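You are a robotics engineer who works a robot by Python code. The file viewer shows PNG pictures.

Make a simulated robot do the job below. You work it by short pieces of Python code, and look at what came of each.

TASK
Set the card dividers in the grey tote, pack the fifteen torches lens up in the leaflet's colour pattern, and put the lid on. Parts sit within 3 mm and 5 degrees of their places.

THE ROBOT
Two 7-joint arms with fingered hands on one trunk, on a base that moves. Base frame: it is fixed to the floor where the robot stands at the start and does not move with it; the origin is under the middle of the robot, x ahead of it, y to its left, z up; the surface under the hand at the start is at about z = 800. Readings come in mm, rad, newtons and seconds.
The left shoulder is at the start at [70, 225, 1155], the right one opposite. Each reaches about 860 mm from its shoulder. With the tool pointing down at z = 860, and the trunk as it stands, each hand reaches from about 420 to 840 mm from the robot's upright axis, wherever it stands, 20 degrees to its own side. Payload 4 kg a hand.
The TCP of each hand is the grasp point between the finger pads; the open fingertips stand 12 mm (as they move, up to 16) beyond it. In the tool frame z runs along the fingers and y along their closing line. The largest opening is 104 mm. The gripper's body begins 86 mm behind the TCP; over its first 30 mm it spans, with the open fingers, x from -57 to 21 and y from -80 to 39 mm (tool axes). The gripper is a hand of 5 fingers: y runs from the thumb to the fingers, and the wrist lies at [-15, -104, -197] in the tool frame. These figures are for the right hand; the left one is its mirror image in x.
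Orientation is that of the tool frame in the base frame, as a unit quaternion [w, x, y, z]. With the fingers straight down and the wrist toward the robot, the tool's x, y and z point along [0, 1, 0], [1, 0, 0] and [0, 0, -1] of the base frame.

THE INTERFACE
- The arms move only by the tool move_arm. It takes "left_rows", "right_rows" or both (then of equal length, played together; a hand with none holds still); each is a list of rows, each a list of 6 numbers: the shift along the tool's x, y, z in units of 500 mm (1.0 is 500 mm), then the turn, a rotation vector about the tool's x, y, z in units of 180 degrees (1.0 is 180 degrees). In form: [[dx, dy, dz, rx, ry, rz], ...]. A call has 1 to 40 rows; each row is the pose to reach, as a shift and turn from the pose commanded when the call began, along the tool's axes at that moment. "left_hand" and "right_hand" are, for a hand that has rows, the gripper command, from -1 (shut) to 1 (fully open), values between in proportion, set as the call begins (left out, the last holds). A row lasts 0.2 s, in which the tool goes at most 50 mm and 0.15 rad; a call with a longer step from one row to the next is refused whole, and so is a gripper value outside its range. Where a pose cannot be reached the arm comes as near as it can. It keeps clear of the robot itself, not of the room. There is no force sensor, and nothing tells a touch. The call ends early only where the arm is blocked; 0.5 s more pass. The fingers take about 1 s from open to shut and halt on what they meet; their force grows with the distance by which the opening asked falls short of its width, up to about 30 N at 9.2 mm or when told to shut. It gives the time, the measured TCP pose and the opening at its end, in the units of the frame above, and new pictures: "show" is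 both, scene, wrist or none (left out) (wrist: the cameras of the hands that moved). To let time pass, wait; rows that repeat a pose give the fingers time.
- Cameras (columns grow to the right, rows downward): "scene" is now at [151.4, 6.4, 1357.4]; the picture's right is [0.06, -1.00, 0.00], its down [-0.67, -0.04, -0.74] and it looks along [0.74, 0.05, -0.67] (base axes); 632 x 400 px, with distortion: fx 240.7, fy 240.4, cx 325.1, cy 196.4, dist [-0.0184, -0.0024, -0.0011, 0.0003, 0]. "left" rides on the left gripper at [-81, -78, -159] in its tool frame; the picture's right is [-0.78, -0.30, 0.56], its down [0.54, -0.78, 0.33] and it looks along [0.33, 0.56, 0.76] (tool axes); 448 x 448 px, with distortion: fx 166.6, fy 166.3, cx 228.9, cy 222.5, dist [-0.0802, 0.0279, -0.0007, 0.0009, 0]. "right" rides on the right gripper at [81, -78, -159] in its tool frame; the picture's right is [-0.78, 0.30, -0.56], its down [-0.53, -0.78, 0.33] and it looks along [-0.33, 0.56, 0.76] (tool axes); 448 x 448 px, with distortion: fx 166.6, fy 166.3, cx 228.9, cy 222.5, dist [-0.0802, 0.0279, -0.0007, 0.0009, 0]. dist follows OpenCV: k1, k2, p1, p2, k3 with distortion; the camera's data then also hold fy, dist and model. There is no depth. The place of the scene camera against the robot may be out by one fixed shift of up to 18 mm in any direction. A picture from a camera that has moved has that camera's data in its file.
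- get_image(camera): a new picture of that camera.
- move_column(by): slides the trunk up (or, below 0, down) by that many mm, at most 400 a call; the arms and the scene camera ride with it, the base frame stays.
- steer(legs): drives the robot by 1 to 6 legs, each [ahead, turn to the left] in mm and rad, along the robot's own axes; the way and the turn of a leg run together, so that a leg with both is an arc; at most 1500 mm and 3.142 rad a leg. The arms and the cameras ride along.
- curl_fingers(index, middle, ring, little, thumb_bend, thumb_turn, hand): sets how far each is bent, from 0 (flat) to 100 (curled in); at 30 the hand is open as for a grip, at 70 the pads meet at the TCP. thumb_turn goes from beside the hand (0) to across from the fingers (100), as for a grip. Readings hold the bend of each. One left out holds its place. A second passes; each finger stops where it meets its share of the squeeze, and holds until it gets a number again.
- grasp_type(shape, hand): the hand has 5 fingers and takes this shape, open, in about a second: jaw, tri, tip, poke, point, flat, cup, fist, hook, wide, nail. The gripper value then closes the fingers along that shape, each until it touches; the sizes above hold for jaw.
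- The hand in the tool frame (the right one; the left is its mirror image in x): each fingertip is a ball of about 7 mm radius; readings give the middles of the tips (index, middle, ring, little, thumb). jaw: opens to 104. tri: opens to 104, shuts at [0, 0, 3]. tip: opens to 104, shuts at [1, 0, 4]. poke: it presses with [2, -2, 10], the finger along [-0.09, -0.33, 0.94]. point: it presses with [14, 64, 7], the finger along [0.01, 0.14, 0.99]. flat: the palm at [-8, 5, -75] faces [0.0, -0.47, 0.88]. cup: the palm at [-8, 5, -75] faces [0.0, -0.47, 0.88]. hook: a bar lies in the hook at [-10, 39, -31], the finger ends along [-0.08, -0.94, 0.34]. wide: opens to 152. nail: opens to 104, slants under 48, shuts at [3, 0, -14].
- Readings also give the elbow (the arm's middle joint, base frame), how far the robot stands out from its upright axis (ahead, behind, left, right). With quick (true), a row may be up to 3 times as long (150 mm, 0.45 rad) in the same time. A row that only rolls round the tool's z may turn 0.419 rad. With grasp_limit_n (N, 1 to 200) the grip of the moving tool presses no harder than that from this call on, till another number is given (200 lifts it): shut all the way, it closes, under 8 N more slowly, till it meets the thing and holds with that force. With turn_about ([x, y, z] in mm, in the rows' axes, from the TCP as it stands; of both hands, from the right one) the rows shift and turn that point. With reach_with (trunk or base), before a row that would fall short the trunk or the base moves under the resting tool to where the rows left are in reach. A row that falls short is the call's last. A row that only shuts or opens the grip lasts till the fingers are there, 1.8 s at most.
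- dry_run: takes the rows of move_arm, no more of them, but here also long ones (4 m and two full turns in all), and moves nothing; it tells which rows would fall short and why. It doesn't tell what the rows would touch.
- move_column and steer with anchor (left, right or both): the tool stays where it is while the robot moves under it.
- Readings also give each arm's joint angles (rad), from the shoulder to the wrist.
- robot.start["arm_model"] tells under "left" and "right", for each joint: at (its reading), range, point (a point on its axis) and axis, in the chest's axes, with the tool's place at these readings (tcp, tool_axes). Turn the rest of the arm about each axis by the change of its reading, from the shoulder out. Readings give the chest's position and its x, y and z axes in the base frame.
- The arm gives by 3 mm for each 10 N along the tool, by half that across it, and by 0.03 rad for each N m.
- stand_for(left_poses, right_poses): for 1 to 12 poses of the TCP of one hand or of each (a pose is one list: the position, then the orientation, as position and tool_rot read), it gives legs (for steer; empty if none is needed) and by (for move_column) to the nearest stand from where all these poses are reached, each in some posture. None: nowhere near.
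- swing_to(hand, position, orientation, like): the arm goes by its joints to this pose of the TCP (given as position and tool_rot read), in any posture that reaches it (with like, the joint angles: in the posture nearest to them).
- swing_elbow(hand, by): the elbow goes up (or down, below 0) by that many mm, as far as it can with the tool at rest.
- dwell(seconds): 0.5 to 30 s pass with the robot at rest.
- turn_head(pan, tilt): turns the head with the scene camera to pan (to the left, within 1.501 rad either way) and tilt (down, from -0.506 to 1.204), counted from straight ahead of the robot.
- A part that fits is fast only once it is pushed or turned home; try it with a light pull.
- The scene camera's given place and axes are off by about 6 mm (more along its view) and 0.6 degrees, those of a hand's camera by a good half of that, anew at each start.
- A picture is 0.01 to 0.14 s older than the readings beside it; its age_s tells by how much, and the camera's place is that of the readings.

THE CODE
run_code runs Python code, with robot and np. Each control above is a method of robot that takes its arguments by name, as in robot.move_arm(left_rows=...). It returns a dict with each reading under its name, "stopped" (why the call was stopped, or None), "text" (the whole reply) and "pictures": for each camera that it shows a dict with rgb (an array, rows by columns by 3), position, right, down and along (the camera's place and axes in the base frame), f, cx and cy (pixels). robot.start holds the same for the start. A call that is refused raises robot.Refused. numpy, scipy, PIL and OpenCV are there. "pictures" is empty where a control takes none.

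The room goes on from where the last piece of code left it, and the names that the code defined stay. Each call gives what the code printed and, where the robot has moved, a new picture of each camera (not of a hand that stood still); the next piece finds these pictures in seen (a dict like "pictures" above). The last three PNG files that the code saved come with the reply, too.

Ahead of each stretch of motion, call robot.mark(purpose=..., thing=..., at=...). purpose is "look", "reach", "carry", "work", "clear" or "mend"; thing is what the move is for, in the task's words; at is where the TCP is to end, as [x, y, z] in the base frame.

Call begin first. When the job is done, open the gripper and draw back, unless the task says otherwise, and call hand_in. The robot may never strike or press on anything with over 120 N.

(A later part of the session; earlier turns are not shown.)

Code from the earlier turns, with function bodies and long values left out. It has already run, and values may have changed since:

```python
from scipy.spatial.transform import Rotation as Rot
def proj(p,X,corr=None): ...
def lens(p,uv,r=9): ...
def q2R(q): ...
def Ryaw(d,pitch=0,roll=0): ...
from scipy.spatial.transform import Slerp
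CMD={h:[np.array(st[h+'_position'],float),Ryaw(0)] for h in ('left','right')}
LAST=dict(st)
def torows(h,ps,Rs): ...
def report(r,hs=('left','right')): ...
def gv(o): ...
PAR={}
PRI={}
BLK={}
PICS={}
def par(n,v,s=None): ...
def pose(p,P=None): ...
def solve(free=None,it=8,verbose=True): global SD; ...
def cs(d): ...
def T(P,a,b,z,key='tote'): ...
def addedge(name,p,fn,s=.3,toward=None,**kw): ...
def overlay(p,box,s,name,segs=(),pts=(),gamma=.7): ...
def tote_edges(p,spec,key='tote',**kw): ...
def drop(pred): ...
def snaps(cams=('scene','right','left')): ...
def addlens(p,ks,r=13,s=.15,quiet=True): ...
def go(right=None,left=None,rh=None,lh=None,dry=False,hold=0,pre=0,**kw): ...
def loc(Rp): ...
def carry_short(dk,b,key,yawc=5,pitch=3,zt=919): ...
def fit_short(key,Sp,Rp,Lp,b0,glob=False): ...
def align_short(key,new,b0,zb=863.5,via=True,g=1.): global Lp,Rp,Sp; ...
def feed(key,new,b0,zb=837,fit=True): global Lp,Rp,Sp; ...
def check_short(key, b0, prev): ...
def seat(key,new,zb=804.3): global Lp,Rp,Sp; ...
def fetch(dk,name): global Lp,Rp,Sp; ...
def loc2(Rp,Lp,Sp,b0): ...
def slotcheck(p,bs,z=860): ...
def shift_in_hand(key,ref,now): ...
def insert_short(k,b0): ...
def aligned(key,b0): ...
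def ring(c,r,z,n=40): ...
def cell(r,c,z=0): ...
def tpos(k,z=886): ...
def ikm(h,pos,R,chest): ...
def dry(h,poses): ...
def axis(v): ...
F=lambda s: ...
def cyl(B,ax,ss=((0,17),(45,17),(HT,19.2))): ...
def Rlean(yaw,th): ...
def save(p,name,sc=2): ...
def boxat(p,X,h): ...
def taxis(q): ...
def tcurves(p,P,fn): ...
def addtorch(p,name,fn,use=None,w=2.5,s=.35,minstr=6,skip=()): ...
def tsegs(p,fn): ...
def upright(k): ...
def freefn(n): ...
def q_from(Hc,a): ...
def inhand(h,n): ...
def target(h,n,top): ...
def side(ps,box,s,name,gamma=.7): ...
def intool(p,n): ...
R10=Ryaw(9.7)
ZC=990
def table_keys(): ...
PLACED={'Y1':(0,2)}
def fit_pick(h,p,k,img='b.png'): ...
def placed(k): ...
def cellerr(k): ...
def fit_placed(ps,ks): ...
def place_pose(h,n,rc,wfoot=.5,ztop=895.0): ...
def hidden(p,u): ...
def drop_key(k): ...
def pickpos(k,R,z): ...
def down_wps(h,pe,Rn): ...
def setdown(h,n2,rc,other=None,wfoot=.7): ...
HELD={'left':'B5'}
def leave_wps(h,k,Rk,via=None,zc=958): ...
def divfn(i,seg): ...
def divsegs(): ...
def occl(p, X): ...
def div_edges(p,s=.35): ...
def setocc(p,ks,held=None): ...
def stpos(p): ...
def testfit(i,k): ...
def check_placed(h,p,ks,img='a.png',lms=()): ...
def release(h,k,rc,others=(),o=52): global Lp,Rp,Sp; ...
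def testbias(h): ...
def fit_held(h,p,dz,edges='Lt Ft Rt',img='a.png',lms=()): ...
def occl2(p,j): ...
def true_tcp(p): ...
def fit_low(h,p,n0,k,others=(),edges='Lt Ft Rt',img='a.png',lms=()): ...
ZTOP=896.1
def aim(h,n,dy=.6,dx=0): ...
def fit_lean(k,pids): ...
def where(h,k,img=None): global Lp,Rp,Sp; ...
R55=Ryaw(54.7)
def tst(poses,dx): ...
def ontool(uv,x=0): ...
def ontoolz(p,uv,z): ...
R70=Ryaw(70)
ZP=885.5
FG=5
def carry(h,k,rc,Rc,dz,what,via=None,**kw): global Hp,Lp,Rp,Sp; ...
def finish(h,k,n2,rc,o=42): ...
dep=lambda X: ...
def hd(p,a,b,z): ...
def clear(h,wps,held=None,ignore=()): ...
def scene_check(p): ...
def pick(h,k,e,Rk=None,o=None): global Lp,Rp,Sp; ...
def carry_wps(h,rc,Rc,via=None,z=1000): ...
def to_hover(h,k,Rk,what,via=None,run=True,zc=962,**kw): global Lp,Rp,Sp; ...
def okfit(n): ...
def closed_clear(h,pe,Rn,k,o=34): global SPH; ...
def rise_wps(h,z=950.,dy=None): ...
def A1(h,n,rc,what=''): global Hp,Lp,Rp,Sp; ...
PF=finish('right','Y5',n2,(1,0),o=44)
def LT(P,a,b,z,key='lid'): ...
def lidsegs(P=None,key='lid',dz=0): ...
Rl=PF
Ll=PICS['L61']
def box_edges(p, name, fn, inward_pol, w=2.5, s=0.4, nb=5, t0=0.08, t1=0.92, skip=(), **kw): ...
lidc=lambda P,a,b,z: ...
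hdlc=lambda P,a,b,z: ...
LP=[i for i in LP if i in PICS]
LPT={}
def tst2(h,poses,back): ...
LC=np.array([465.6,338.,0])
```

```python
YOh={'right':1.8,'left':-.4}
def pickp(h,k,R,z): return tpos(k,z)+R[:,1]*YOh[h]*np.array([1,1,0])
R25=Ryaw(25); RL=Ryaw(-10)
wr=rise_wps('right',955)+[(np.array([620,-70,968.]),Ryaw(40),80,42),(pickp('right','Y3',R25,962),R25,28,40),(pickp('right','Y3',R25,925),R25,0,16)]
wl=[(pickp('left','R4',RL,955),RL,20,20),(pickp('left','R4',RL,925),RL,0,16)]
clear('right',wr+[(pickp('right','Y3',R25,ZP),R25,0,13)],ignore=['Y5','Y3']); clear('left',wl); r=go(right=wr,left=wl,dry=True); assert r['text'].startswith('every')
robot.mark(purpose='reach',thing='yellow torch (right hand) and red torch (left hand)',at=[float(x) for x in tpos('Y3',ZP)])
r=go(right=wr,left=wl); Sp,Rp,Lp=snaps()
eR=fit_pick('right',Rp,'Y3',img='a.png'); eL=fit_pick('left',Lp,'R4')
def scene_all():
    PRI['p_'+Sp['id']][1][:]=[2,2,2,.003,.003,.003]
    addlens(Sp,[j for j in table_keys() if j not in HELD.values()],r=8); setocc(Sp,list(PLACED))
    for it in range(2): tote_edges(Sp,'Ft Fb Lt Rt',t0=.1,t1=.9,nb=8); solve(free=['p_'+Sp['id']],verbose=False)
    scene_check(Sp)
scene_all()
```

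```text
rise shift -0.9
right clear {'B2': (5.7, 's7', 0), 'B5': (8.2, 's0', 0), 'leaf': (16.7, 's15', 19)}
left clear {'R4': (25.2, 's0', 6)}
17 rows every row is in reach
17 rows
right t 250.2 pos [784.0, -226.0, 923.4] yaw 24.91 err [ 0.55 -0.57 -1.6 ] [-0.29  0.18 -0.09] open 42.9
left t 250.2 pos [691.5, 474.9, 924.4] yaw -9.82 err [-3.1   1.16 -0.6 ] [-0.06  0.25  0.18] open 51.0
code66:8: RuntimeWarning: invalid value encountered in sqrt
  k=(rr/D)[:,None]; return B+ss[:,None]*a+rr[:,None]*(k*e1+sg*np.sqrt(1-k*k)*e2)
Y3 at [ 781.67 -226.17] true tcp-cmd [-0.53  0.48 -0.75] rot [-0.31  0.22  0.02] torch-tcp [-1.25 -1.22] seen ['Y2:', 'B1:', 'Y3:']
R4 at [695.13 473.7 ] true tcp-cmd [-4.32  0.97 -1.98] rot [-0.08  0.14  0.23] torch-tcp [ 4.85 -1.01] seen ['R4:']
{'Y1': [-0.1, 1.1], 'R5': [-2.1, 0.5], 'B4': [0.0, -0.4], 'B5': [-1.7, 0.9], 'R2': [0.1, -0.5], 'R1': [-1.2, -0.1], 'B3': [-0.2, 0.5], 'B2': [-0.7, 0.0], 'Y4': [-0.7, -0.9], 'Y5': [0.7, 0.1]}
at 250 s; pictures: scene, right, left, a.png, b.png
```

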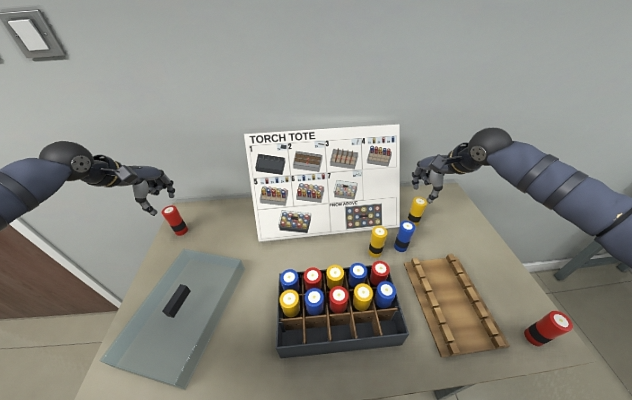

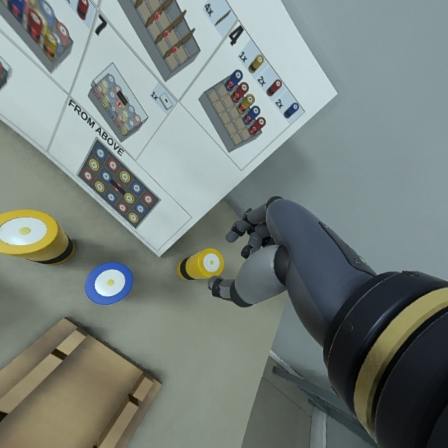

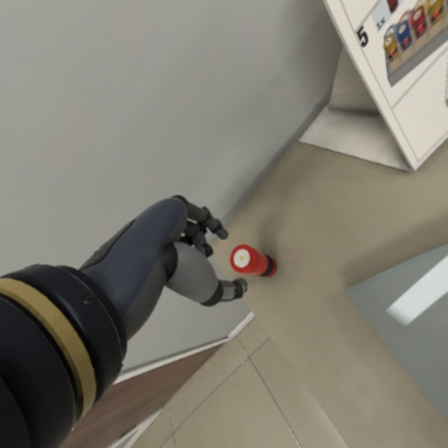

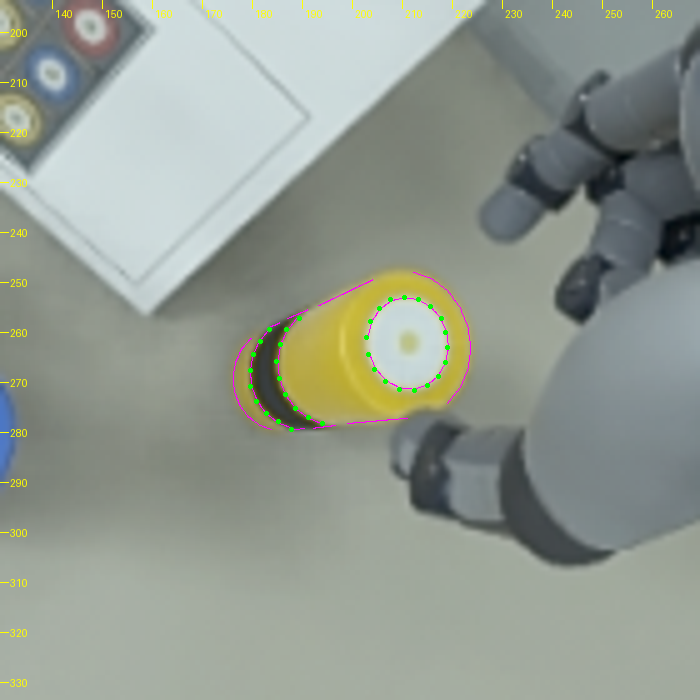

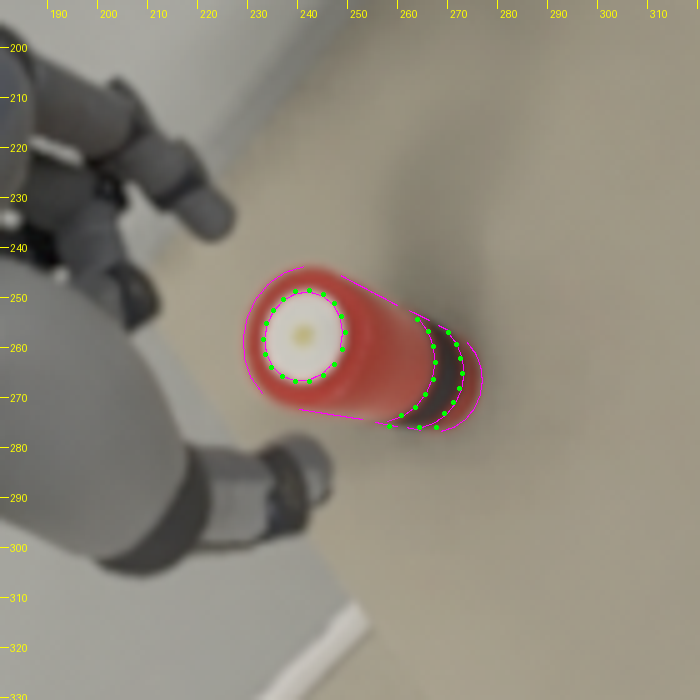

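```python
import warnings; warnings.filterwarnings('ignore')
K={'right':'Y3','left':'R4'}; E={'right':.6*eR,'left':eL*[.9,.9,.5]}
W={h:[(pickp(h,K[h],CMD[h][1],ZP)-E[h],CMD[h][1],0,13)] for h in K}
for h in K: clear(h,W[h],ignore=[K[h]])
r=go(**W,rh=gv(51)); Sp,Rp,Lp=snaps(); args={}; DZ={}
for h,p in (('right',Rp),('left',Lp)):
    k=K[h]; fit_pick(h,p,k,img=None); tp,Rt_=true_tcp(p); off=Rt_.T@(tpos(k,891.6)-tp); c=np.array([off[0]-.1,off[1]+YOh[h],0]); print(h,'torch in tool',off); DZ[h]=-off[2]
    assert np.abs(c).max()<5
    if np.linalg.norm(c)<.8: c*=0
    pn=CMD[h][0]+CMD[h][1]@c; args[h+'_rows']=torows(h,[pn],[CMD[h][1]])*2; args[h+'_hand']=-1; W[h]=pn
r=robot.move_arm(**args,grasp_limit_n=FG)
for h in K: CMD[h][0]=W[h]; HELD[h]=K[h]
report(r); Sp,Rp,Lp=snaps()
for h,p,im in (('right',Rp,'a.png'),('left',Lp,'b.png')):
    uv=lens(p,(229,257) if h=='right' else (224,255),17); print('held',uv,ontoolz(p,uv,-DZ[h]),r[h+'_fingertips'][0],r[h+'_fingertips'][4]); overlay(p,boxat(p,tpos(K[h],860),55),5,im,tsegs(p,upright(K[h])))
```

```text
right clear {'leaf': (17.0, 's15', 3)}
left clear {}
4 rows
right t 251.5 pos [781.4, -227.3, 885.0] yaw 24.91 err [-2.22 -1.6  -0.95] [-0.29  0.18 -0.09] open 49.3
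left t 251.5 pos [693.7, 475.0, 886.4] yaw -9.82 err [-4.92  2.1  -0.09] [-0.06  0.25  0.18] open 51.0
Y3 at [ 781.67 -226.17] true tcp-cmd [-2.36  0.89  0.87] rot [-0.29  0.14 -0.06] torch-tcp [ 0.41 -1.36] seen ['B1:', 'Y3:']
right torch in tool [-1.43 -0.22 -4.77]
R4 at [695.15 473.7 ] true tcp-cmd [-6.44  2.43 -1.75] rot [-0.1   0.14  0.18] torch-tcp [ 2.97 -1.62] seen ['R4:']
left torch in tool [-1.11  3.18 -6.87]
left t 252.3 pos [696.8, 472.4, 885.4] yaw -9.82 err [-4.36  1.18 -1.09] [-0.07  0.09  0.18] open 31.6
right t 252.3 pos [784.6, -227.0, 886.7] yaw 24.91 err [-1.09 -0.58  0.75] [-0.29  0.18 -0.09] open 30.8
held [227.01 255.35] [ 0.66  0.5  -4.77] [0.0, 25.2, 4.6] [0.3, -24.6, 3.9]
held [225.15 257.14] [ 0.74 -1.14 -6.87] [-0.5, 22.8, 4.5] [-0.3, -26.9, 2.8]
at 252 s; pictures: scene, right, left, a.png, b.png
```

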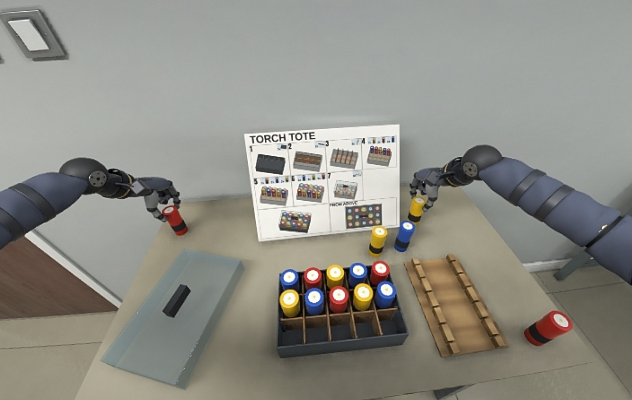

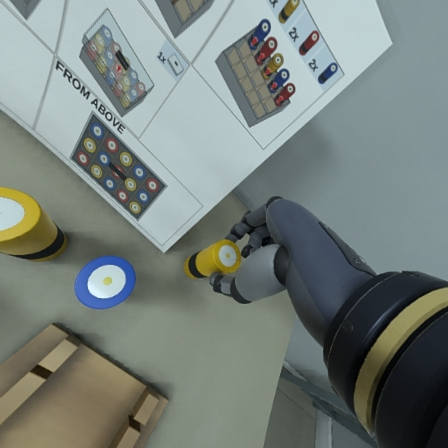

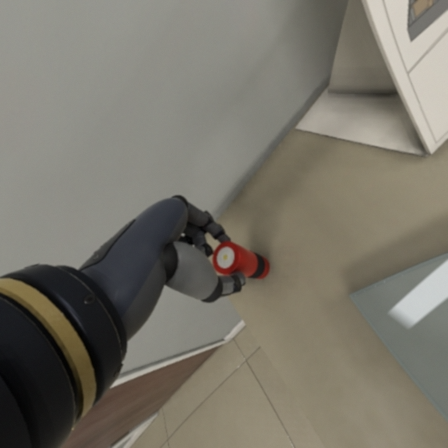

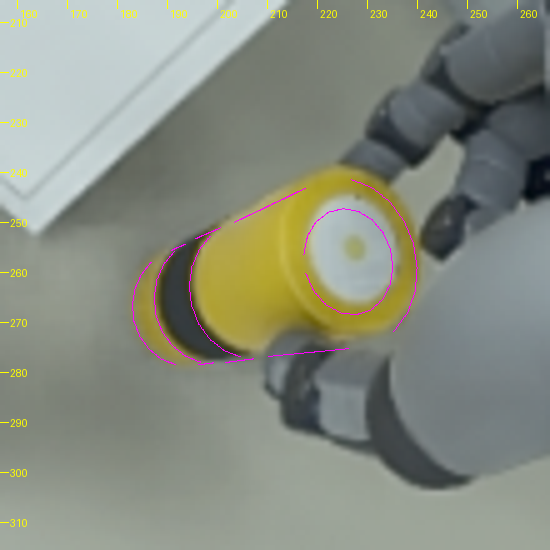

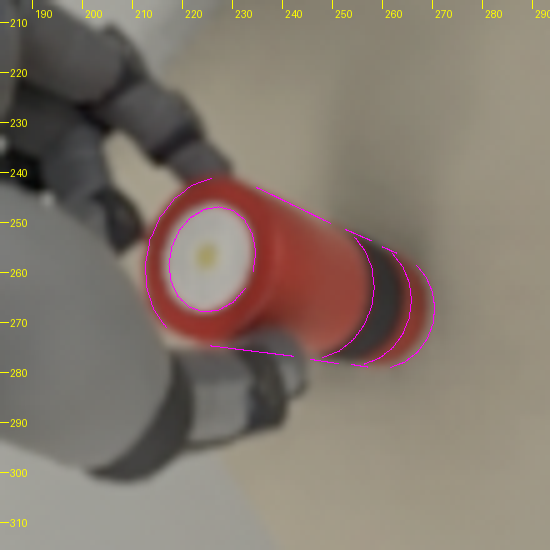

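```python
W={h:[(np.array([CMD[h][0][0],CMD[h][0][1],1002.]),CMD[h][1],0,24)] for h in K}
for h in K: clear(h,W[h],held=K[h])
robot.mark(purpose='carry',thing='yellow and red torch, front row',at=[float(x) for x in cell(2,4,890)])
r=go(**W); b0=np.array(r['chest position']); err0={h:np.array(r[h+'_position'])-CMD[h][0] for h in K}
r=robot.steer(legs=[[-126,0]]); LAST.update({k:v for k,v in r.items() if k not in('pictures','text')}); print(r['stopped'],r['robot x, y, heading'],np.array(r['chest position'])-b0,r['chest axes'])
for h in K:
    print(h,np.array(r[h+'_position'])-CMD[h][0]-err0[h],r[h+'_opening'],np.degrees(Rot.from_matrix(q2R(r[h+'_tool_rot'])@CMD[h][1].T).as_rotvec()))
Sp,Rp,Lp=snaps(); scene_all()
for h,p in (('right',Rp),('left',Lp)): print(h,true_tcp(p)[0],r[h+'_position'],lens(p,(229,257) if h=='right' else (224,255),17))
```

```text
right clear {'leaf': (17.2, 's15', 0)}
left clear {}
7 rows
right t 254.2 pos [786.1, -226.7, 1003.2] yaw 24.91 err [ 0.41 -0.28  1.2 ] [-0.29  0.18 -0.09] open 33.1
left t 254.2 pos [697.3, 470.9, 1003.0] yaw -9.82 err [-3.86 -0.32  1.  ] [-0.07  0.09  0.18] open 31.8
None [-0.4, 4.9, 0.005] [-126.7   -0.5    0.5] [[1.0, 0.0027, 0.0008], [-0.0027, 1.0, -0.0002], [-0.0008, 0.0002, 1.0]]
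right [-125.2    1.9    0.5] 33.1 [-0.35  0.09  0.07]
left [-125.8    2.4   -0.5] 31.4 [-0.15  0.18  0.43]
{'Y1': [-1.2, 1.1], 'R5': [-2.9, 0.5], 'B4': [-1.1, -0.3], 'B5': [-2.9, 0.5], 'R2': [-0.9, -0.7], 'R1': [-2.2, -0.1], 'B3': [-1.2, 0.4], 'B2': [-1.6, 0.1], 'Y4': [-1.7, -0.9], 'Y5': [-0.2, -0.2]}
right [ 659.85 -225.71 1004.72] [660.9, -224.8, 1003.7] [226.78 255.11]
left [ 570.62  473.92 1002.24] [571.5, 473.3, 1002.5] [225.25 257.67]
at 256 s; pictures: scene, right, left
```

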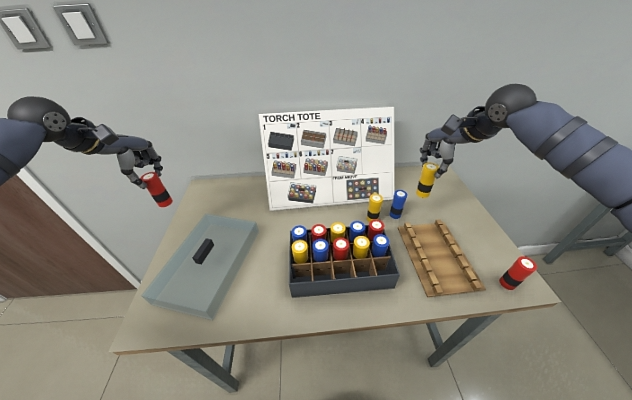

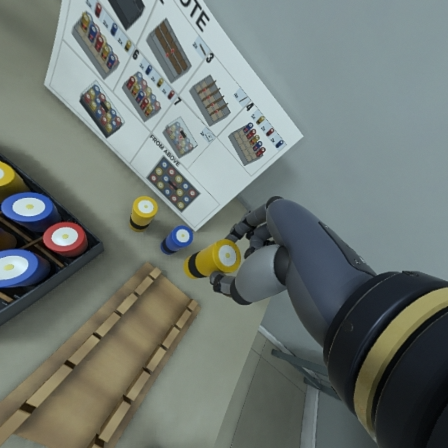

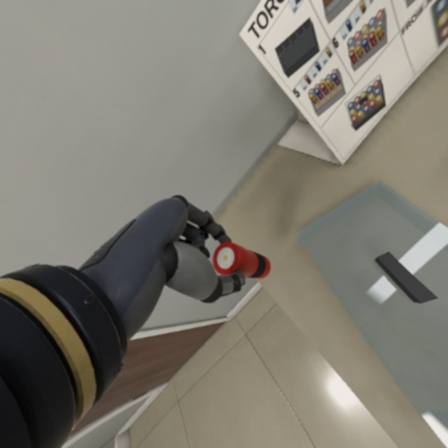

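```python
CMD['right']=[np.array([660.3,-225.2,1003.5]),q2R(r['right_tool_rot'])]; CMD['left']=[np.array([571.2,473.5,1002.4]),q2R(r['left_tool_rot'])]
def carry_from_air(h,rc,Rc,via=None):
    p0,R0=CMD[h]; w=[]
    if via is not None: w.append((np.array(via,float),Slerp([0,1],Rot.from_matrix([R0,Rc]))(.5).as_matrix(),80,42))
    return w+[(cell(*rc,ZC+6)+Rc[:,1]*YOh[h],Rc,0,40)]
w=carry_from_air('right',(2,4),R70); clear('right',w,held='Y3'); r=go(right=w,dry=True); assert r['text'].startswith('every')
robot.mark(purpose='carry',thing='yellow torch, front row',at=[float(x) for x in cell(2,4,890)])
r=go(right=w); Sp,Rp,Lp=snaps(); Hp=Rp
n=fit_held('right',Hp,DZ['right']); PAR[n][3:]-=CMD['right'][1][:2,:2]@(R10[:2,:2].T@testbias('right')); assert okfit(n)
n2=A1('right',n,(2,4))
```

```text
right clear {'B3': (14.9, 'torch', 8), 'R2': (29.5, 'torch', 6)}
10 rows every row is in reach
10 rows
right t 258.2 pos [456.9, -105.2, 993.7] yaw 70.08 err [-0.58  1.55 -2.3 ] [0.   0.   0.08] open 33.1
ih31 lens [226.73 254.9 ] top-cmd [1.38 3.26 3.37] tilt [-1.65  0.19] foot-cmd [  1.08   0.63 -87.99] tcp-cmd [ 1.66  1.94 -1.24] rms 0.4411627236275458
7 rows
right t 260.1 pos [457.0, -110.4, 896.2] yaw 70.07 err [ 0.49  0.21 -1.04] [-0.25  0.06  0.08] open 33.1
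ih32 top-cell [  1.22   0.01 901.4 ] tilt [-0.27  0.09] foot-cell [  1.07  -0.42 810.  ] slip [-0.11 -0.1   0.15] p [-0.45 -0.57  0.74]
at 260 s; pictures: scene, right, a.png
```

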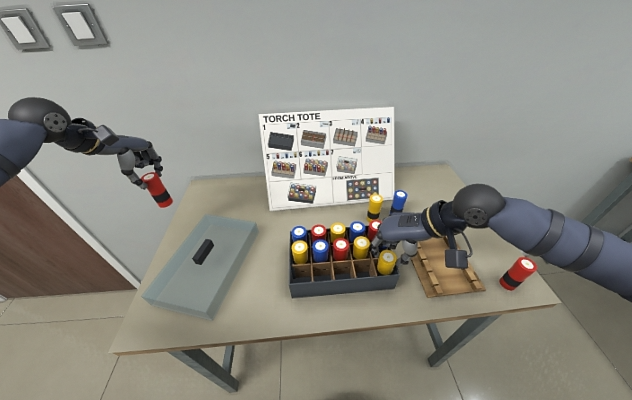

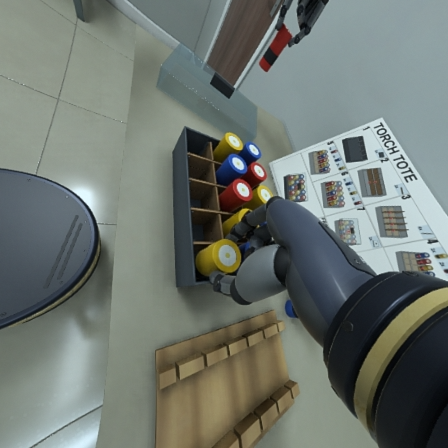

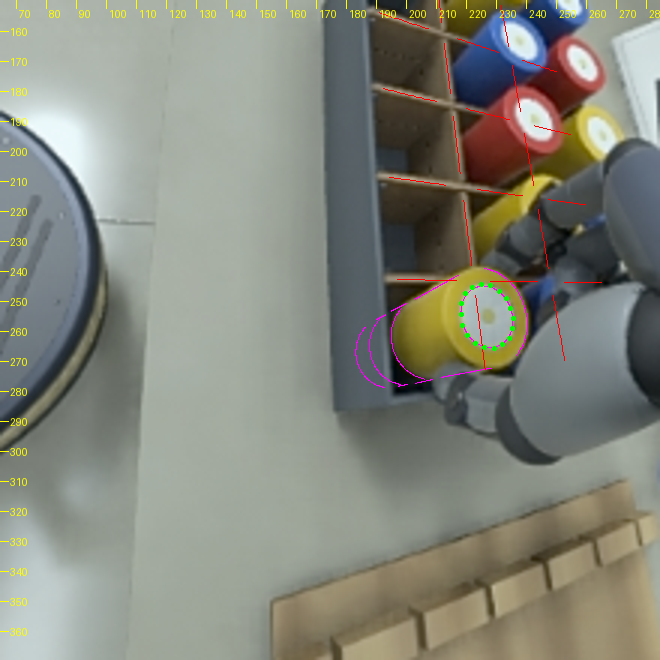

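```python
PF=finish('right','Y3',n2,(2,4),o=43)
```

```text
right t 260.7 pos [456.8, -111.0, 890.6] yaw 69.96 err [ 1.41 -0.68 -1.34] [-0.23  0.17 -0.03] open 33.1
moved [-1.11  0.29 -5.3 ]
Y3 lens [227.08 255.49] cell error [-0.8 -0.5] tcp-cmd [ 1.01  0.77 -0.57]
right t 262.7 pos [457.1, -110.9, 890.8] yaw 70.07 err [ 1.71 -0.58 -1.14] [-0.25  0.06  0.08] open 43.7
[0.3, 29.3, 3.9] [0.1, -30.3, 3.0]
Y3 lens [227.39 256.5 ] cell error [-0.5 -1.8] tcp-cmd [ 1.07  0.52 -0.36]
at 263 s; pictures: scene, right, a.png
```

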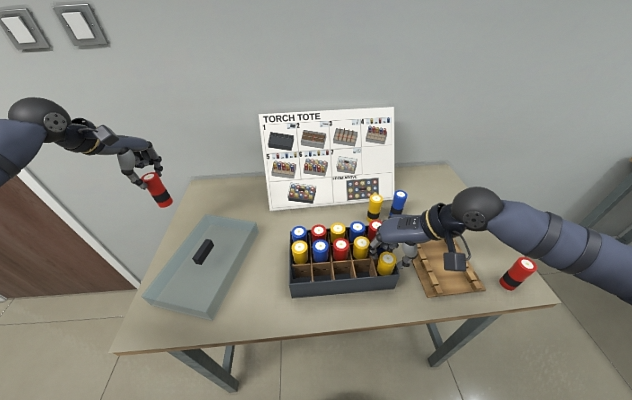

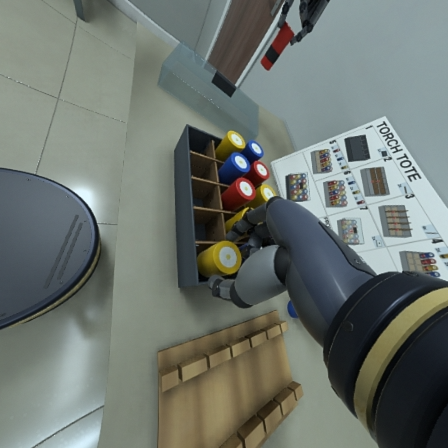

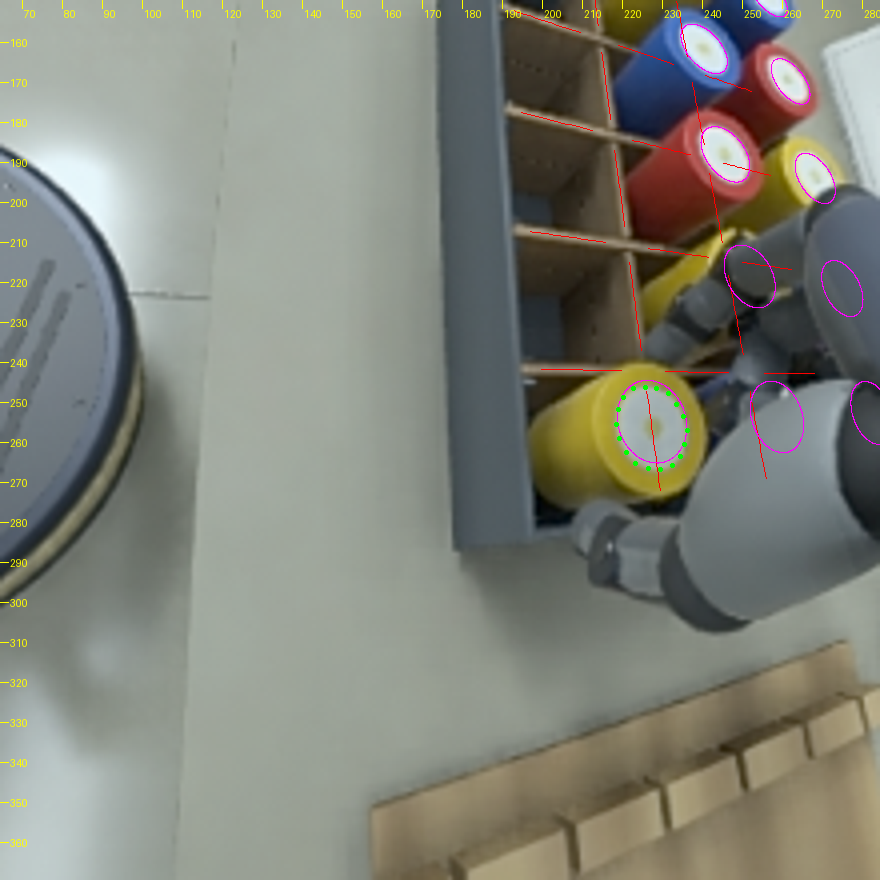

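```python
R45=Ryaw(45); RLc=Ryaw(-50)
wr=rise_wps('right',955)+[(pickp('right','B1',R45,962),R45,28,40),(pickp('right','B1',R45,925),R45,0,16)]
wl=carry_from_air('left',(2,0),RLc)
clear('right',wr+[(pickp('right','B1',R45,ZP),R45,0,13)],ignore=['Y3','B1']); clear('left',wl,held='R4'); r=go(right=wr,left=wl,dry=True); assert r['text'].startswith('every')
robot.mark(purpose='carry',thing='red torch, front row; right hand to the blue torch',at=[float(x) for x in cell(2,0,890)])
r=go(right=wr,left=wl); Sp,Rp,Lp=snaps(); Hp=Lp
eR=fit_pick('right',Rp,'B1')
n=fit_held('left',Hp,DZ['left']); PAR[n][3:]-=CMD['left'][1][:2,:2]@(R10[:2,:2].T@testbias('left')); print(okfit(n))
pe,Rn=target('left',n,cell(2,0,ZTOP)); closed_clear('left',pe,Rn,'R4',43); print(dry('left',[(pe,Rn)])[0])
```

```text
rise shift -0.4
right clear {'Y4': (8.2, 's2', 0), 'B3': (18.1, 's0', 0)}
left clear {'Y5': (15.8, 'torch', 11)}
13 rows every row is in reach
13 rows
right t 265.8 pos [686.7, -173.1, 924.2] yaw 45.18 err [ 0.67 -0.05 -0.8 ] [0.26 0.02 0.18] open 43.9
left t 265.8 pos [424.4, 84.7, 995.3] yaw -49.87 err [ 0.77 -0.37 -0.7 ] [-0.11 -0.04  0.13] open 31.5
B1 at [ 684.78 -174.39] true tcp-cmd [ 0.56  0.9  -1.78] rot [ 0.33 -0.12  0.16] torch-tcp [-1.81 -2.24] seen ['Y2:', 'B1:']
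ih33 lens [225.68 257.19] top-cmd [2.13 1.94 5.26] tilt [-0.32 -0.29] foot-cmd [  2.6    1.44 -86.14] tcp-cmd [ 2.56  0.78 -2.05] rms 0.41427061056018805
True
left clear {'B2': (9.0, 's2', 6), 'Y5': (19.5, 's0', 5)}
every row is in reach
at 266 s; pictures: scene, right, left, b.png, a.png
```

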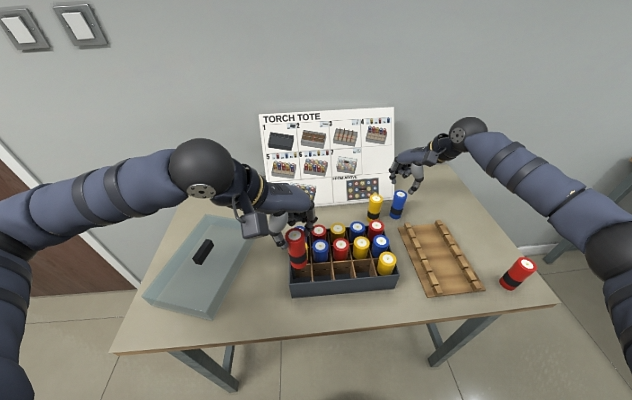

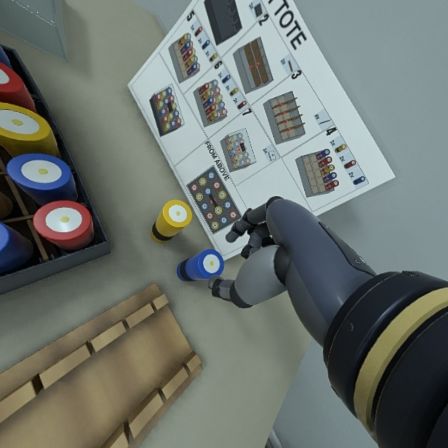

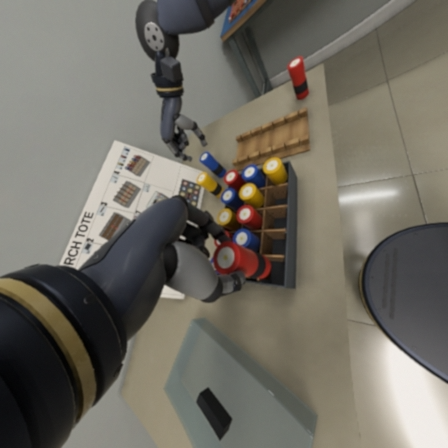

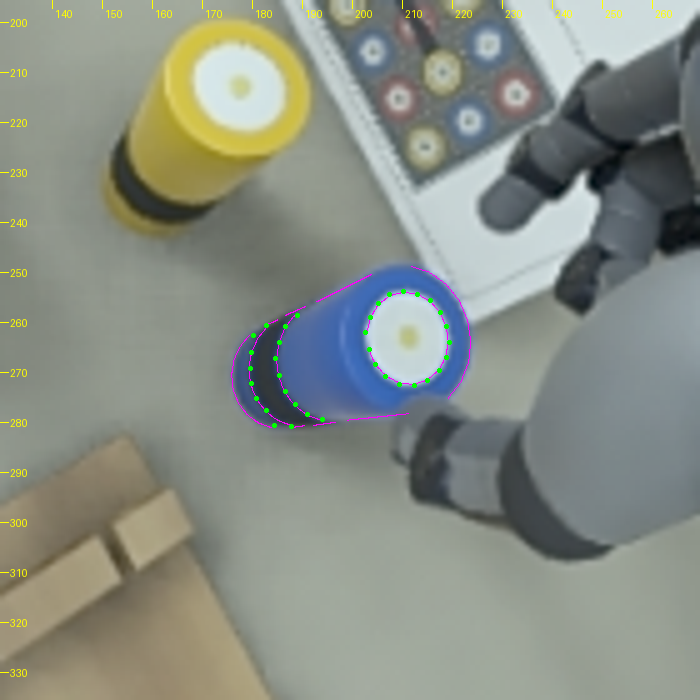

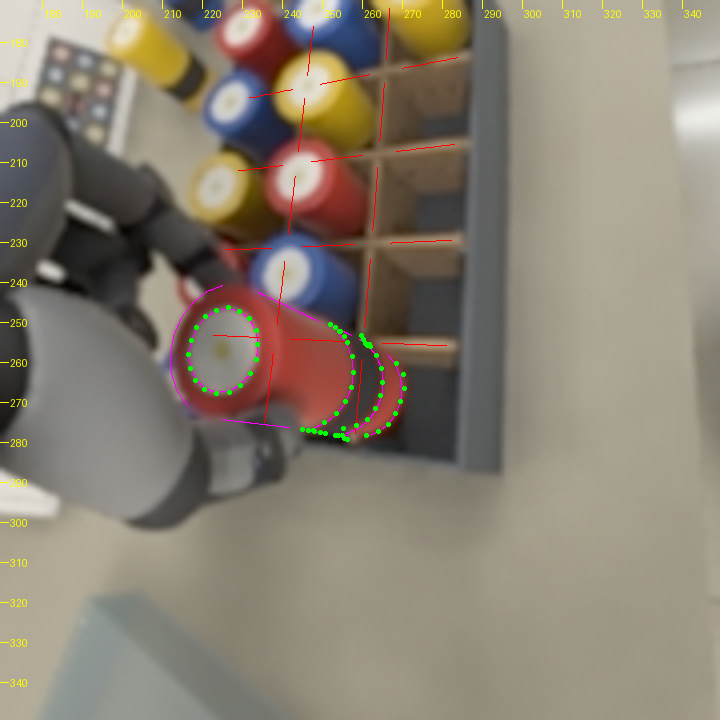

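```python
PAR[n][3:]+=.5*CMD['left'][1][:2,:2]@(R10[:2,:2].T@testbias('left'))
n2=A1('left',n,(2,0))
PFL=finish('left','R4',n2,(2,0),o=44)
```

```text
7 rows
left t 267.6 pos [423.3, 82.8, 894.5] yaw -50.01 err [ 0.   -0.34 -0.71] [-0.05  0.   -0.01] open 31.5
ih34 top-cell [  0.14   1.08 900.95] tilt [-0.02  0.2 ] foot-cell [ -0.18   1.04 809.55] slip [-0.09  0.06  0.12] p [-0.   -1.26  0.24]
left t 268.5 pos [424.7, 82.8, 889.5] yaw -50.01 err [ 1.32  0.71 -0.87] [-0.05  0.   -0.01] open 31.7
moved [ 0.08 -1.05 -4.85]
R4 lens [225.32 256.94] cell error [ 1.  -0.7] tcp-cmd [ 1.28  1.06 -0.96]
left t 270.4 pos [425.2, 81.6, 889.5] yaw -50.01 err [ 1.82 -0.49 -0.87] [-0.05  0.   -0.01] open 43.7
[0.2, 29.0, 4.0] [-0.4, -30.2, 2.5]
R4 lens [226.54 255.6 ] cell error [-0.6 -2.3] tcp-cmd [ 1.96  0.87 -2.24]
at 270 s; pictures: scene, left, a.png
```

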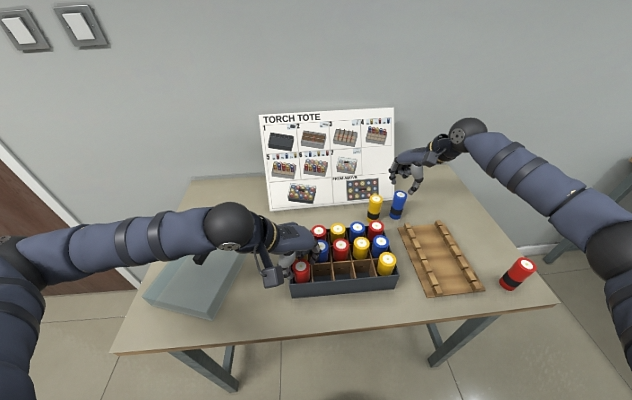

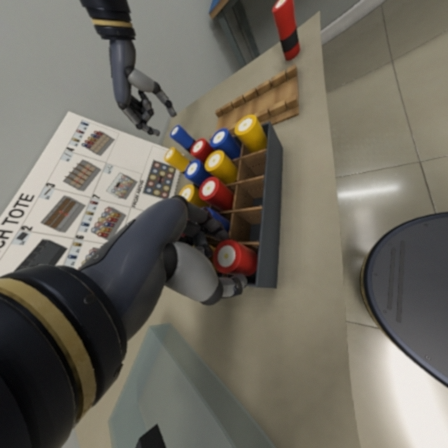

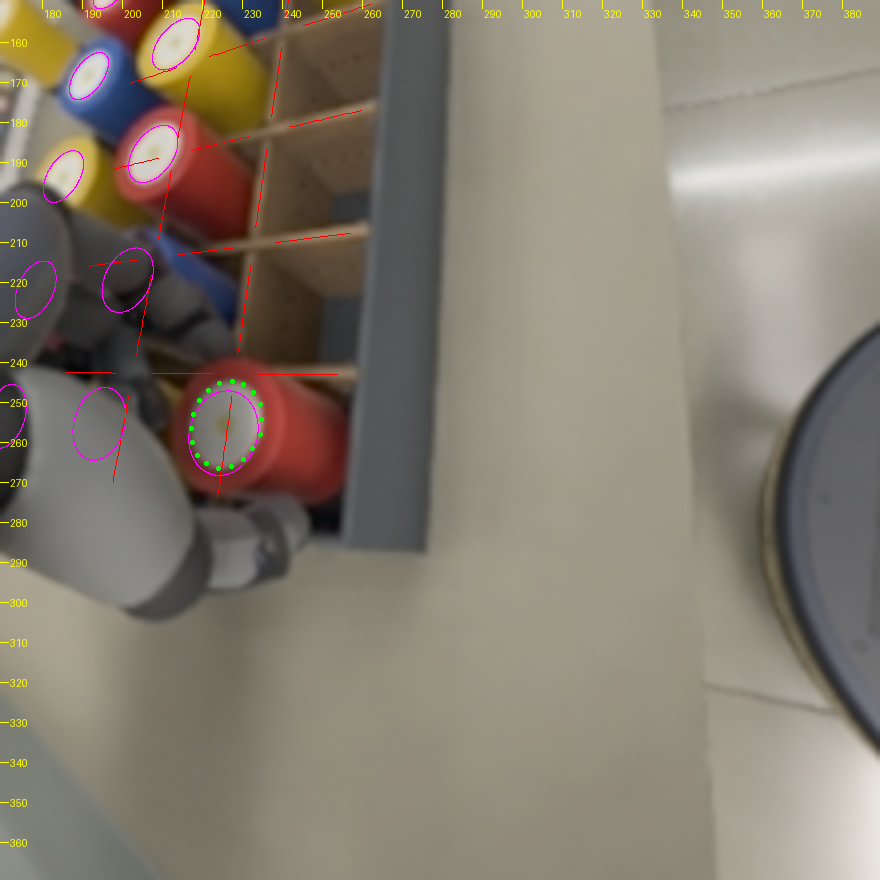

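```python
Sp=snaps(('scene',))[0]; scene_all()
overlay(Sp,(280,215,410,305),8,'a.png',divsegs()+sum([ring(cell(*PLACED[j]),11.7,896.6) for j in PLACED],[]),gamma=.6);
```

```text
{'Y1': [-0.7, 1.1], 'R5': [-2.4, 0.6], 'B4': [-0.5, -0.4], 'B5': None, 'R2': [-0.6, -0.8], 'R1': [-1.8, -0.2], 'B3': [-1.0, 0.4], 'B2': [-0.2, -3.9], 'Y4': [-1.4, -1.1], 'Y5': None, 'Y3': [-2.2, -1.5], 'R4': [-2.4, -2.3]}
at 270 s; pictures: a.png
```

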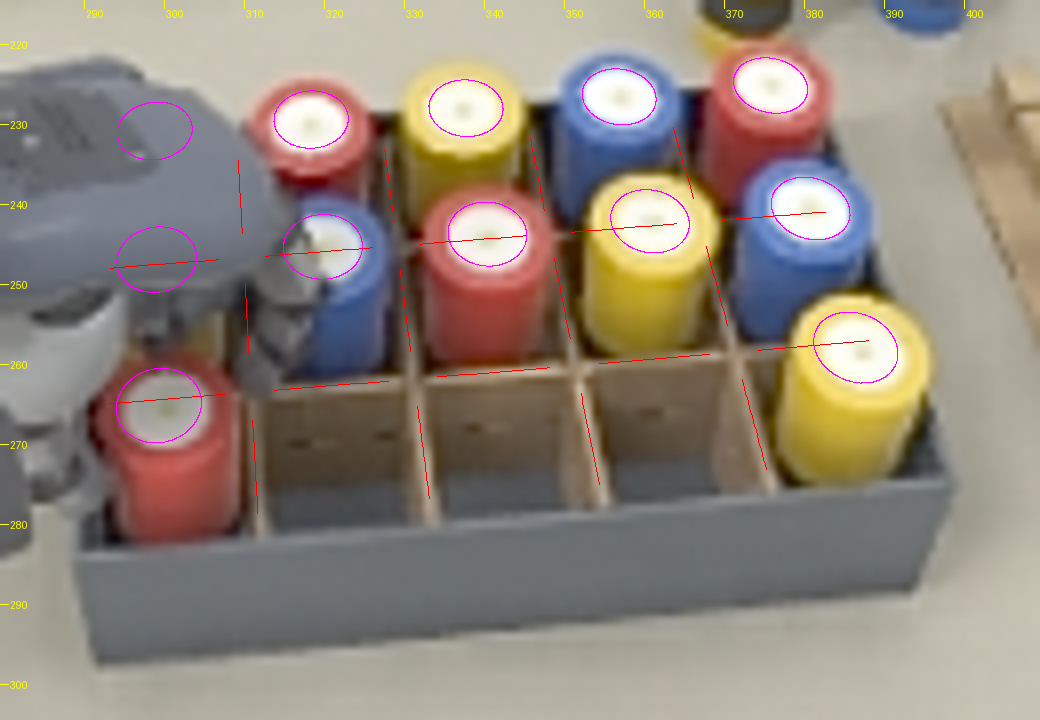

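```python
def recentre(h,k,dab,o=44):
    dl=cs(PAR['tote'][2])@np.array([*dab,0.]); p0,R0=CMD[h]
    robot.mark(purpose='mend',thing='torch, centre it in its cell',at=[float(x) for x in p0+dl])
    r=robot.move_arm(**{h+'_rows':[[0.]*6],h+'_hand':-1},grasp_limit_n=4); report(r,[h]); where(h,k)
    r=robot.move_arm(**{h+'_rows':torows(h,[p0+[0,0,3.5],p0+dl+[0,0,4],p0+dl+[0,0,1.5],p0+dl+[0,0,-.3]],[R0]*4)}); CMD[h]=[p0+dl+[0,0,-.3],R0]; report(r,[h])
    r=robot.move_arm(**{h+'_rows':[[0.]*6]},grasp_limit_n=1); where(h,k)
    robot.mark(purpose='clear',thing='torch in its cell',at=[float(x) for x in CMD[h][0]])
    r=robot.move_arm(**{h+'_rows':[[0.]*6],h+'_hand':gv(o)}); report(r,[h]); return where(h,k,img='a.png')
PFL=recentre('left','R4',(1.2,2.3)); Sp=snaps(('scene',))[0]; scene_all()
```

```text
left t 271.7 pos [425.2, 81.4, 889.6] yaw -50.01 err [ 1.82 -0.69 -0.77] [-0.05  0.   -0.01] open 33.2
R4 lens [226.31 255.04] cell error [-0.1 -2.4] tcp-cmd [ 1.47  1.39 -1.53]
left t 272.8 pos [425.2, 84.6, 889.3] yaw -50.01 err [ 1.02  0.04 -0.77] [-0.05  0.   -0.01] open 33.0
R4 lens [226.61 255.36] cell error [0.4 0.3] tcp-cmd [ 1.31  1.45 -1.42]
left t 274.8 pos [425.3, 84.7, 889.3] yaw -50.01 err [ 1.12  0.14 -0.77] [-0.05  0.   -0.01] open 42.4
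R4 lens [226.68 255.66] cell error [0.5 0.9] tcp-cmd [ 1.24  1.79 -0.9 ]
{'Y1': [-0.8, 0.8], 'R5': [-2.6, 0.2], 'B4': [-0.7, -0.6], 'B5': None, 'R2': [-0.8, -1.0], 'R1': [-2.0, -0.5], 'B3': [-1.1, 0.2], 'B2': [-0.7, -2.7], 'Y4': [-1.6, -1.3], 'Y5': None, 'Y3': [-2.3, -1.7], 'R4': [-1.5, -0.3]}
at 275 s; pictures: scene, a.png
```

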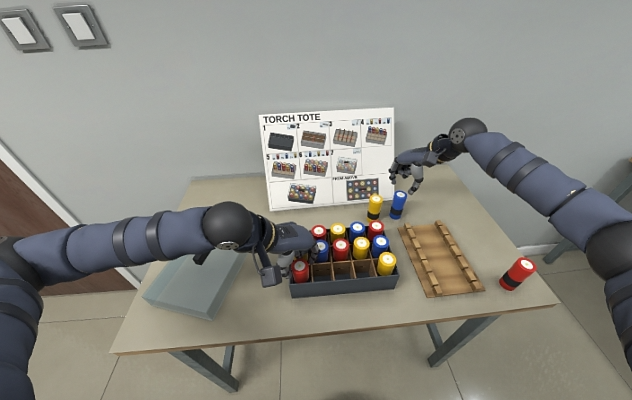

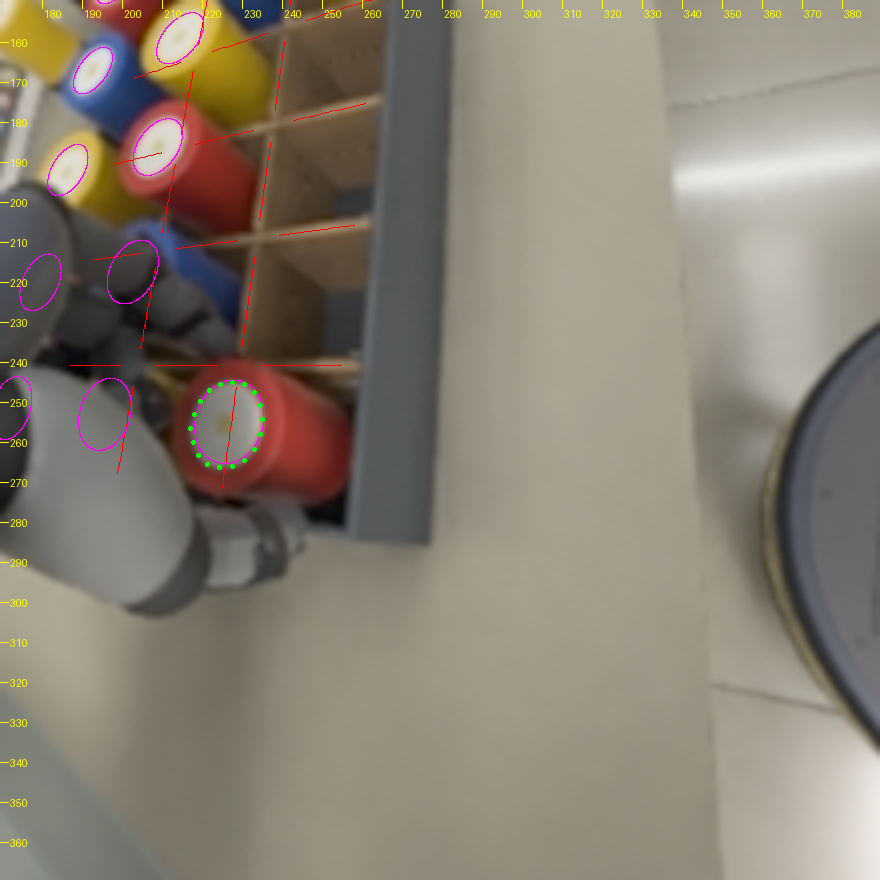

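```python
RLid=Ryaw(-97.3); LC=np.array([*PAR['lid'][:2],0])+[0,.3,0]
wl=rise_wps('left',960,dy=0.)+[(LC+[0,0,985],RLid,0,36)]
clear('left',wl,ignore=['R4']); r=go(left=wl,dry=True); assert r['text'].startswith('every')
robot.mark(purpose='clear',thing='red torch in its cell; on toward the lid',at=[float(x) for x in LC+[0,0,985]])
r=go(left=wl)
robot.mark(purpose='reach',thing='blue torch',at=[float(x) for x in tpos('B1',ZP)])
dz=pick('right','B1',eR,o=51)
n=carry('right','B1',(2,2),R70,dz,'blue torch, front row'); assert okfit(n)
```

```text
left clear {'B2': (4.4, 's2', 0), 'Y5': (17.4, 's0', 1)}
14 rows every row is in reach
14 rows
left t 278.1 pos [467.8, 340.0, 984.4] yaw -97.22 err [ 2.28  2.05 -0.6 ] [ 0.21 -0.24  0.08] open 42.4
right clear {}
4 rows
right t 279.2 pos [686.9, -173.7, 885.2] yaw 45.18 err [ 1.18 -0.04 -1.37] [ 0.36 -0.03  0.18] open 49.5
B1 at [ 684.79 -174.39] true tcp-cmd [ 0.98  0.37 -2.21] rot [0.31 0.07 0.2 ] torch-tcp [-1.9 -1.1] seen ['Y2:', 'B1:']
torch in tool [ 0.61 -2.1  -7.25]
right t 280.9 pos [686.8, -173.5, 885.3] yaw 45.18 err [ 1.08  0.16 -1.27] [ 0.21 -0.09  0.18] open 33.6
held [227.61 256.38] [ 0.82 -1.35 -7.25] [0.7, 23.5, 4.2] [0.7, -26.8, 3.3]
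right clear {'R1': (13.8, 'torch', 12), 'Y4': (14.3, 'torch', 11), 'B4': (15.4, 'torch', 10), 'R2': (15.9, 'torch', 9), 'B3': (16.0, 'torch', 10), 'Y2': (26.0, 'torch', 6)}
14 rows every row is in reach
14 rows
right t 284.2 pos [442.1, -9.9, 994.5] yaw 70.19 err [ 1.11  0.25 -0.5 ] [-0.19  0.27  0.19] open 33.5
[345.7, -407.1, 1115.6]
ih35 lens [227.58 256.3 ] top-cmd [ 0.01 -0.79  7.65] tilt [-1.39 -0.47] foot-cmd [  0.76  -3.01 -83.72] tcp-cmd [ 0.94 -0.15  0.16] rms 0.34892725845941525
at 284 s; pictures: scene, right, left, b.png, a.png
```

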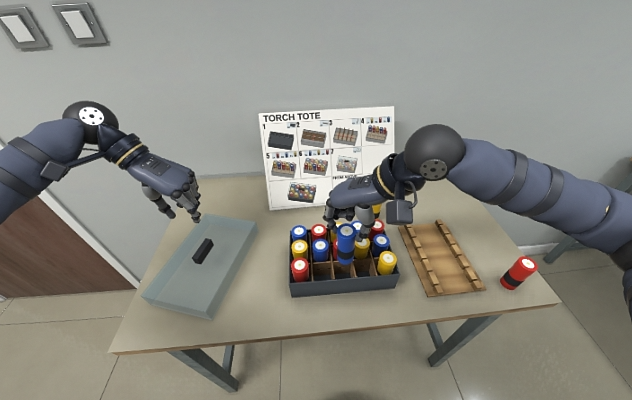

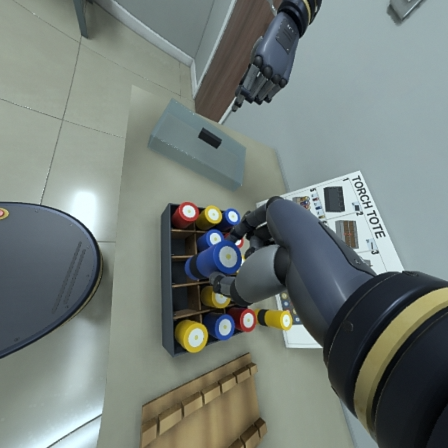

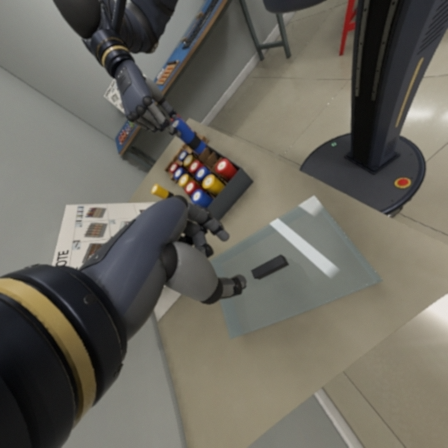

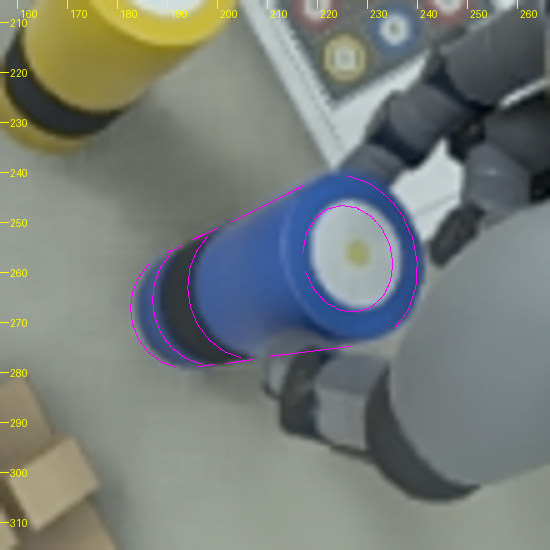

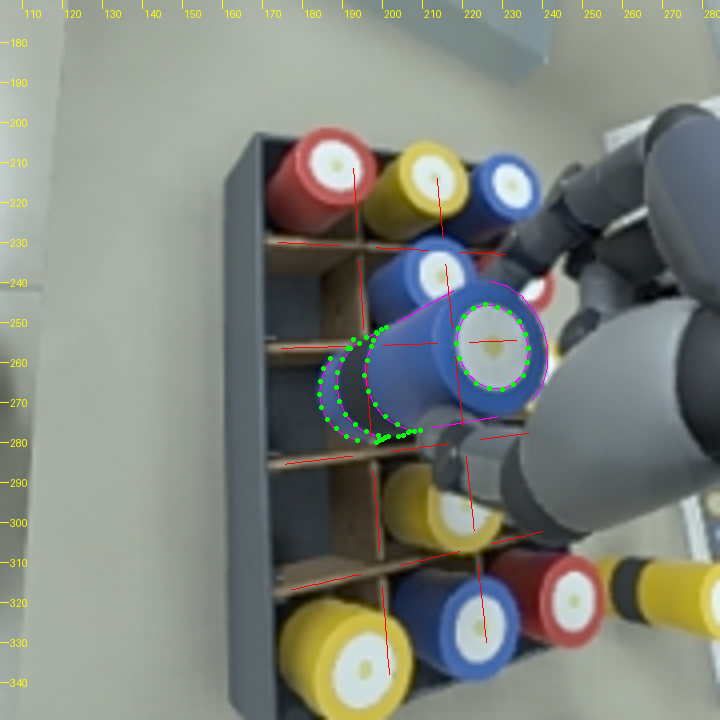

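```python
n2=A1('right',n,(2,2)); aim('right',n2,.8)
PF=finish('right','B1',n2,(2,2),o=43)
```

```text
7 rows
right t 285.9 pos [440.6, -10.5, 892.4] yaw 70.06 err [-0.3   0.61 -1.12] [0.06 0.33 0.08] open 33.5
ih36 top-cell [ -0.06   1.01 900.98] tilt [ 0.25 -0.01] foot-cell [ -0.05   1.41 809.59] slip [ 0.05 -0.09  0.05] p [ 0.26  0.65 -0.41]
right t 286.6 pos [441.7, -12.1, 888.3] yaw 70.06 err [ 0.47 -0.45 -0.35] [0.06 0.33 0.08] open 33.5
moved [ 0.33 -0.54 -4.86]
B1 lens [228.02 256.18] cell error [1.1 0.6] tcp-cmd [0.27 1.22 0.81]
right t 288.6 pos [441.7, -11.9, 887.9] yaw 70.06 err [ 0.47 -0.25 -0.75] [0.06 0.33 0.08] open 42.3
[0.0, 29.2, 4.0] [0.0, -30.1, 3.2]
B1 lens [227.49 255.71] cell error [0.3 0.7] tcp-cmd [0.43 0.99 0.23]
at 289 s; pictures: scene, right, a.png
```

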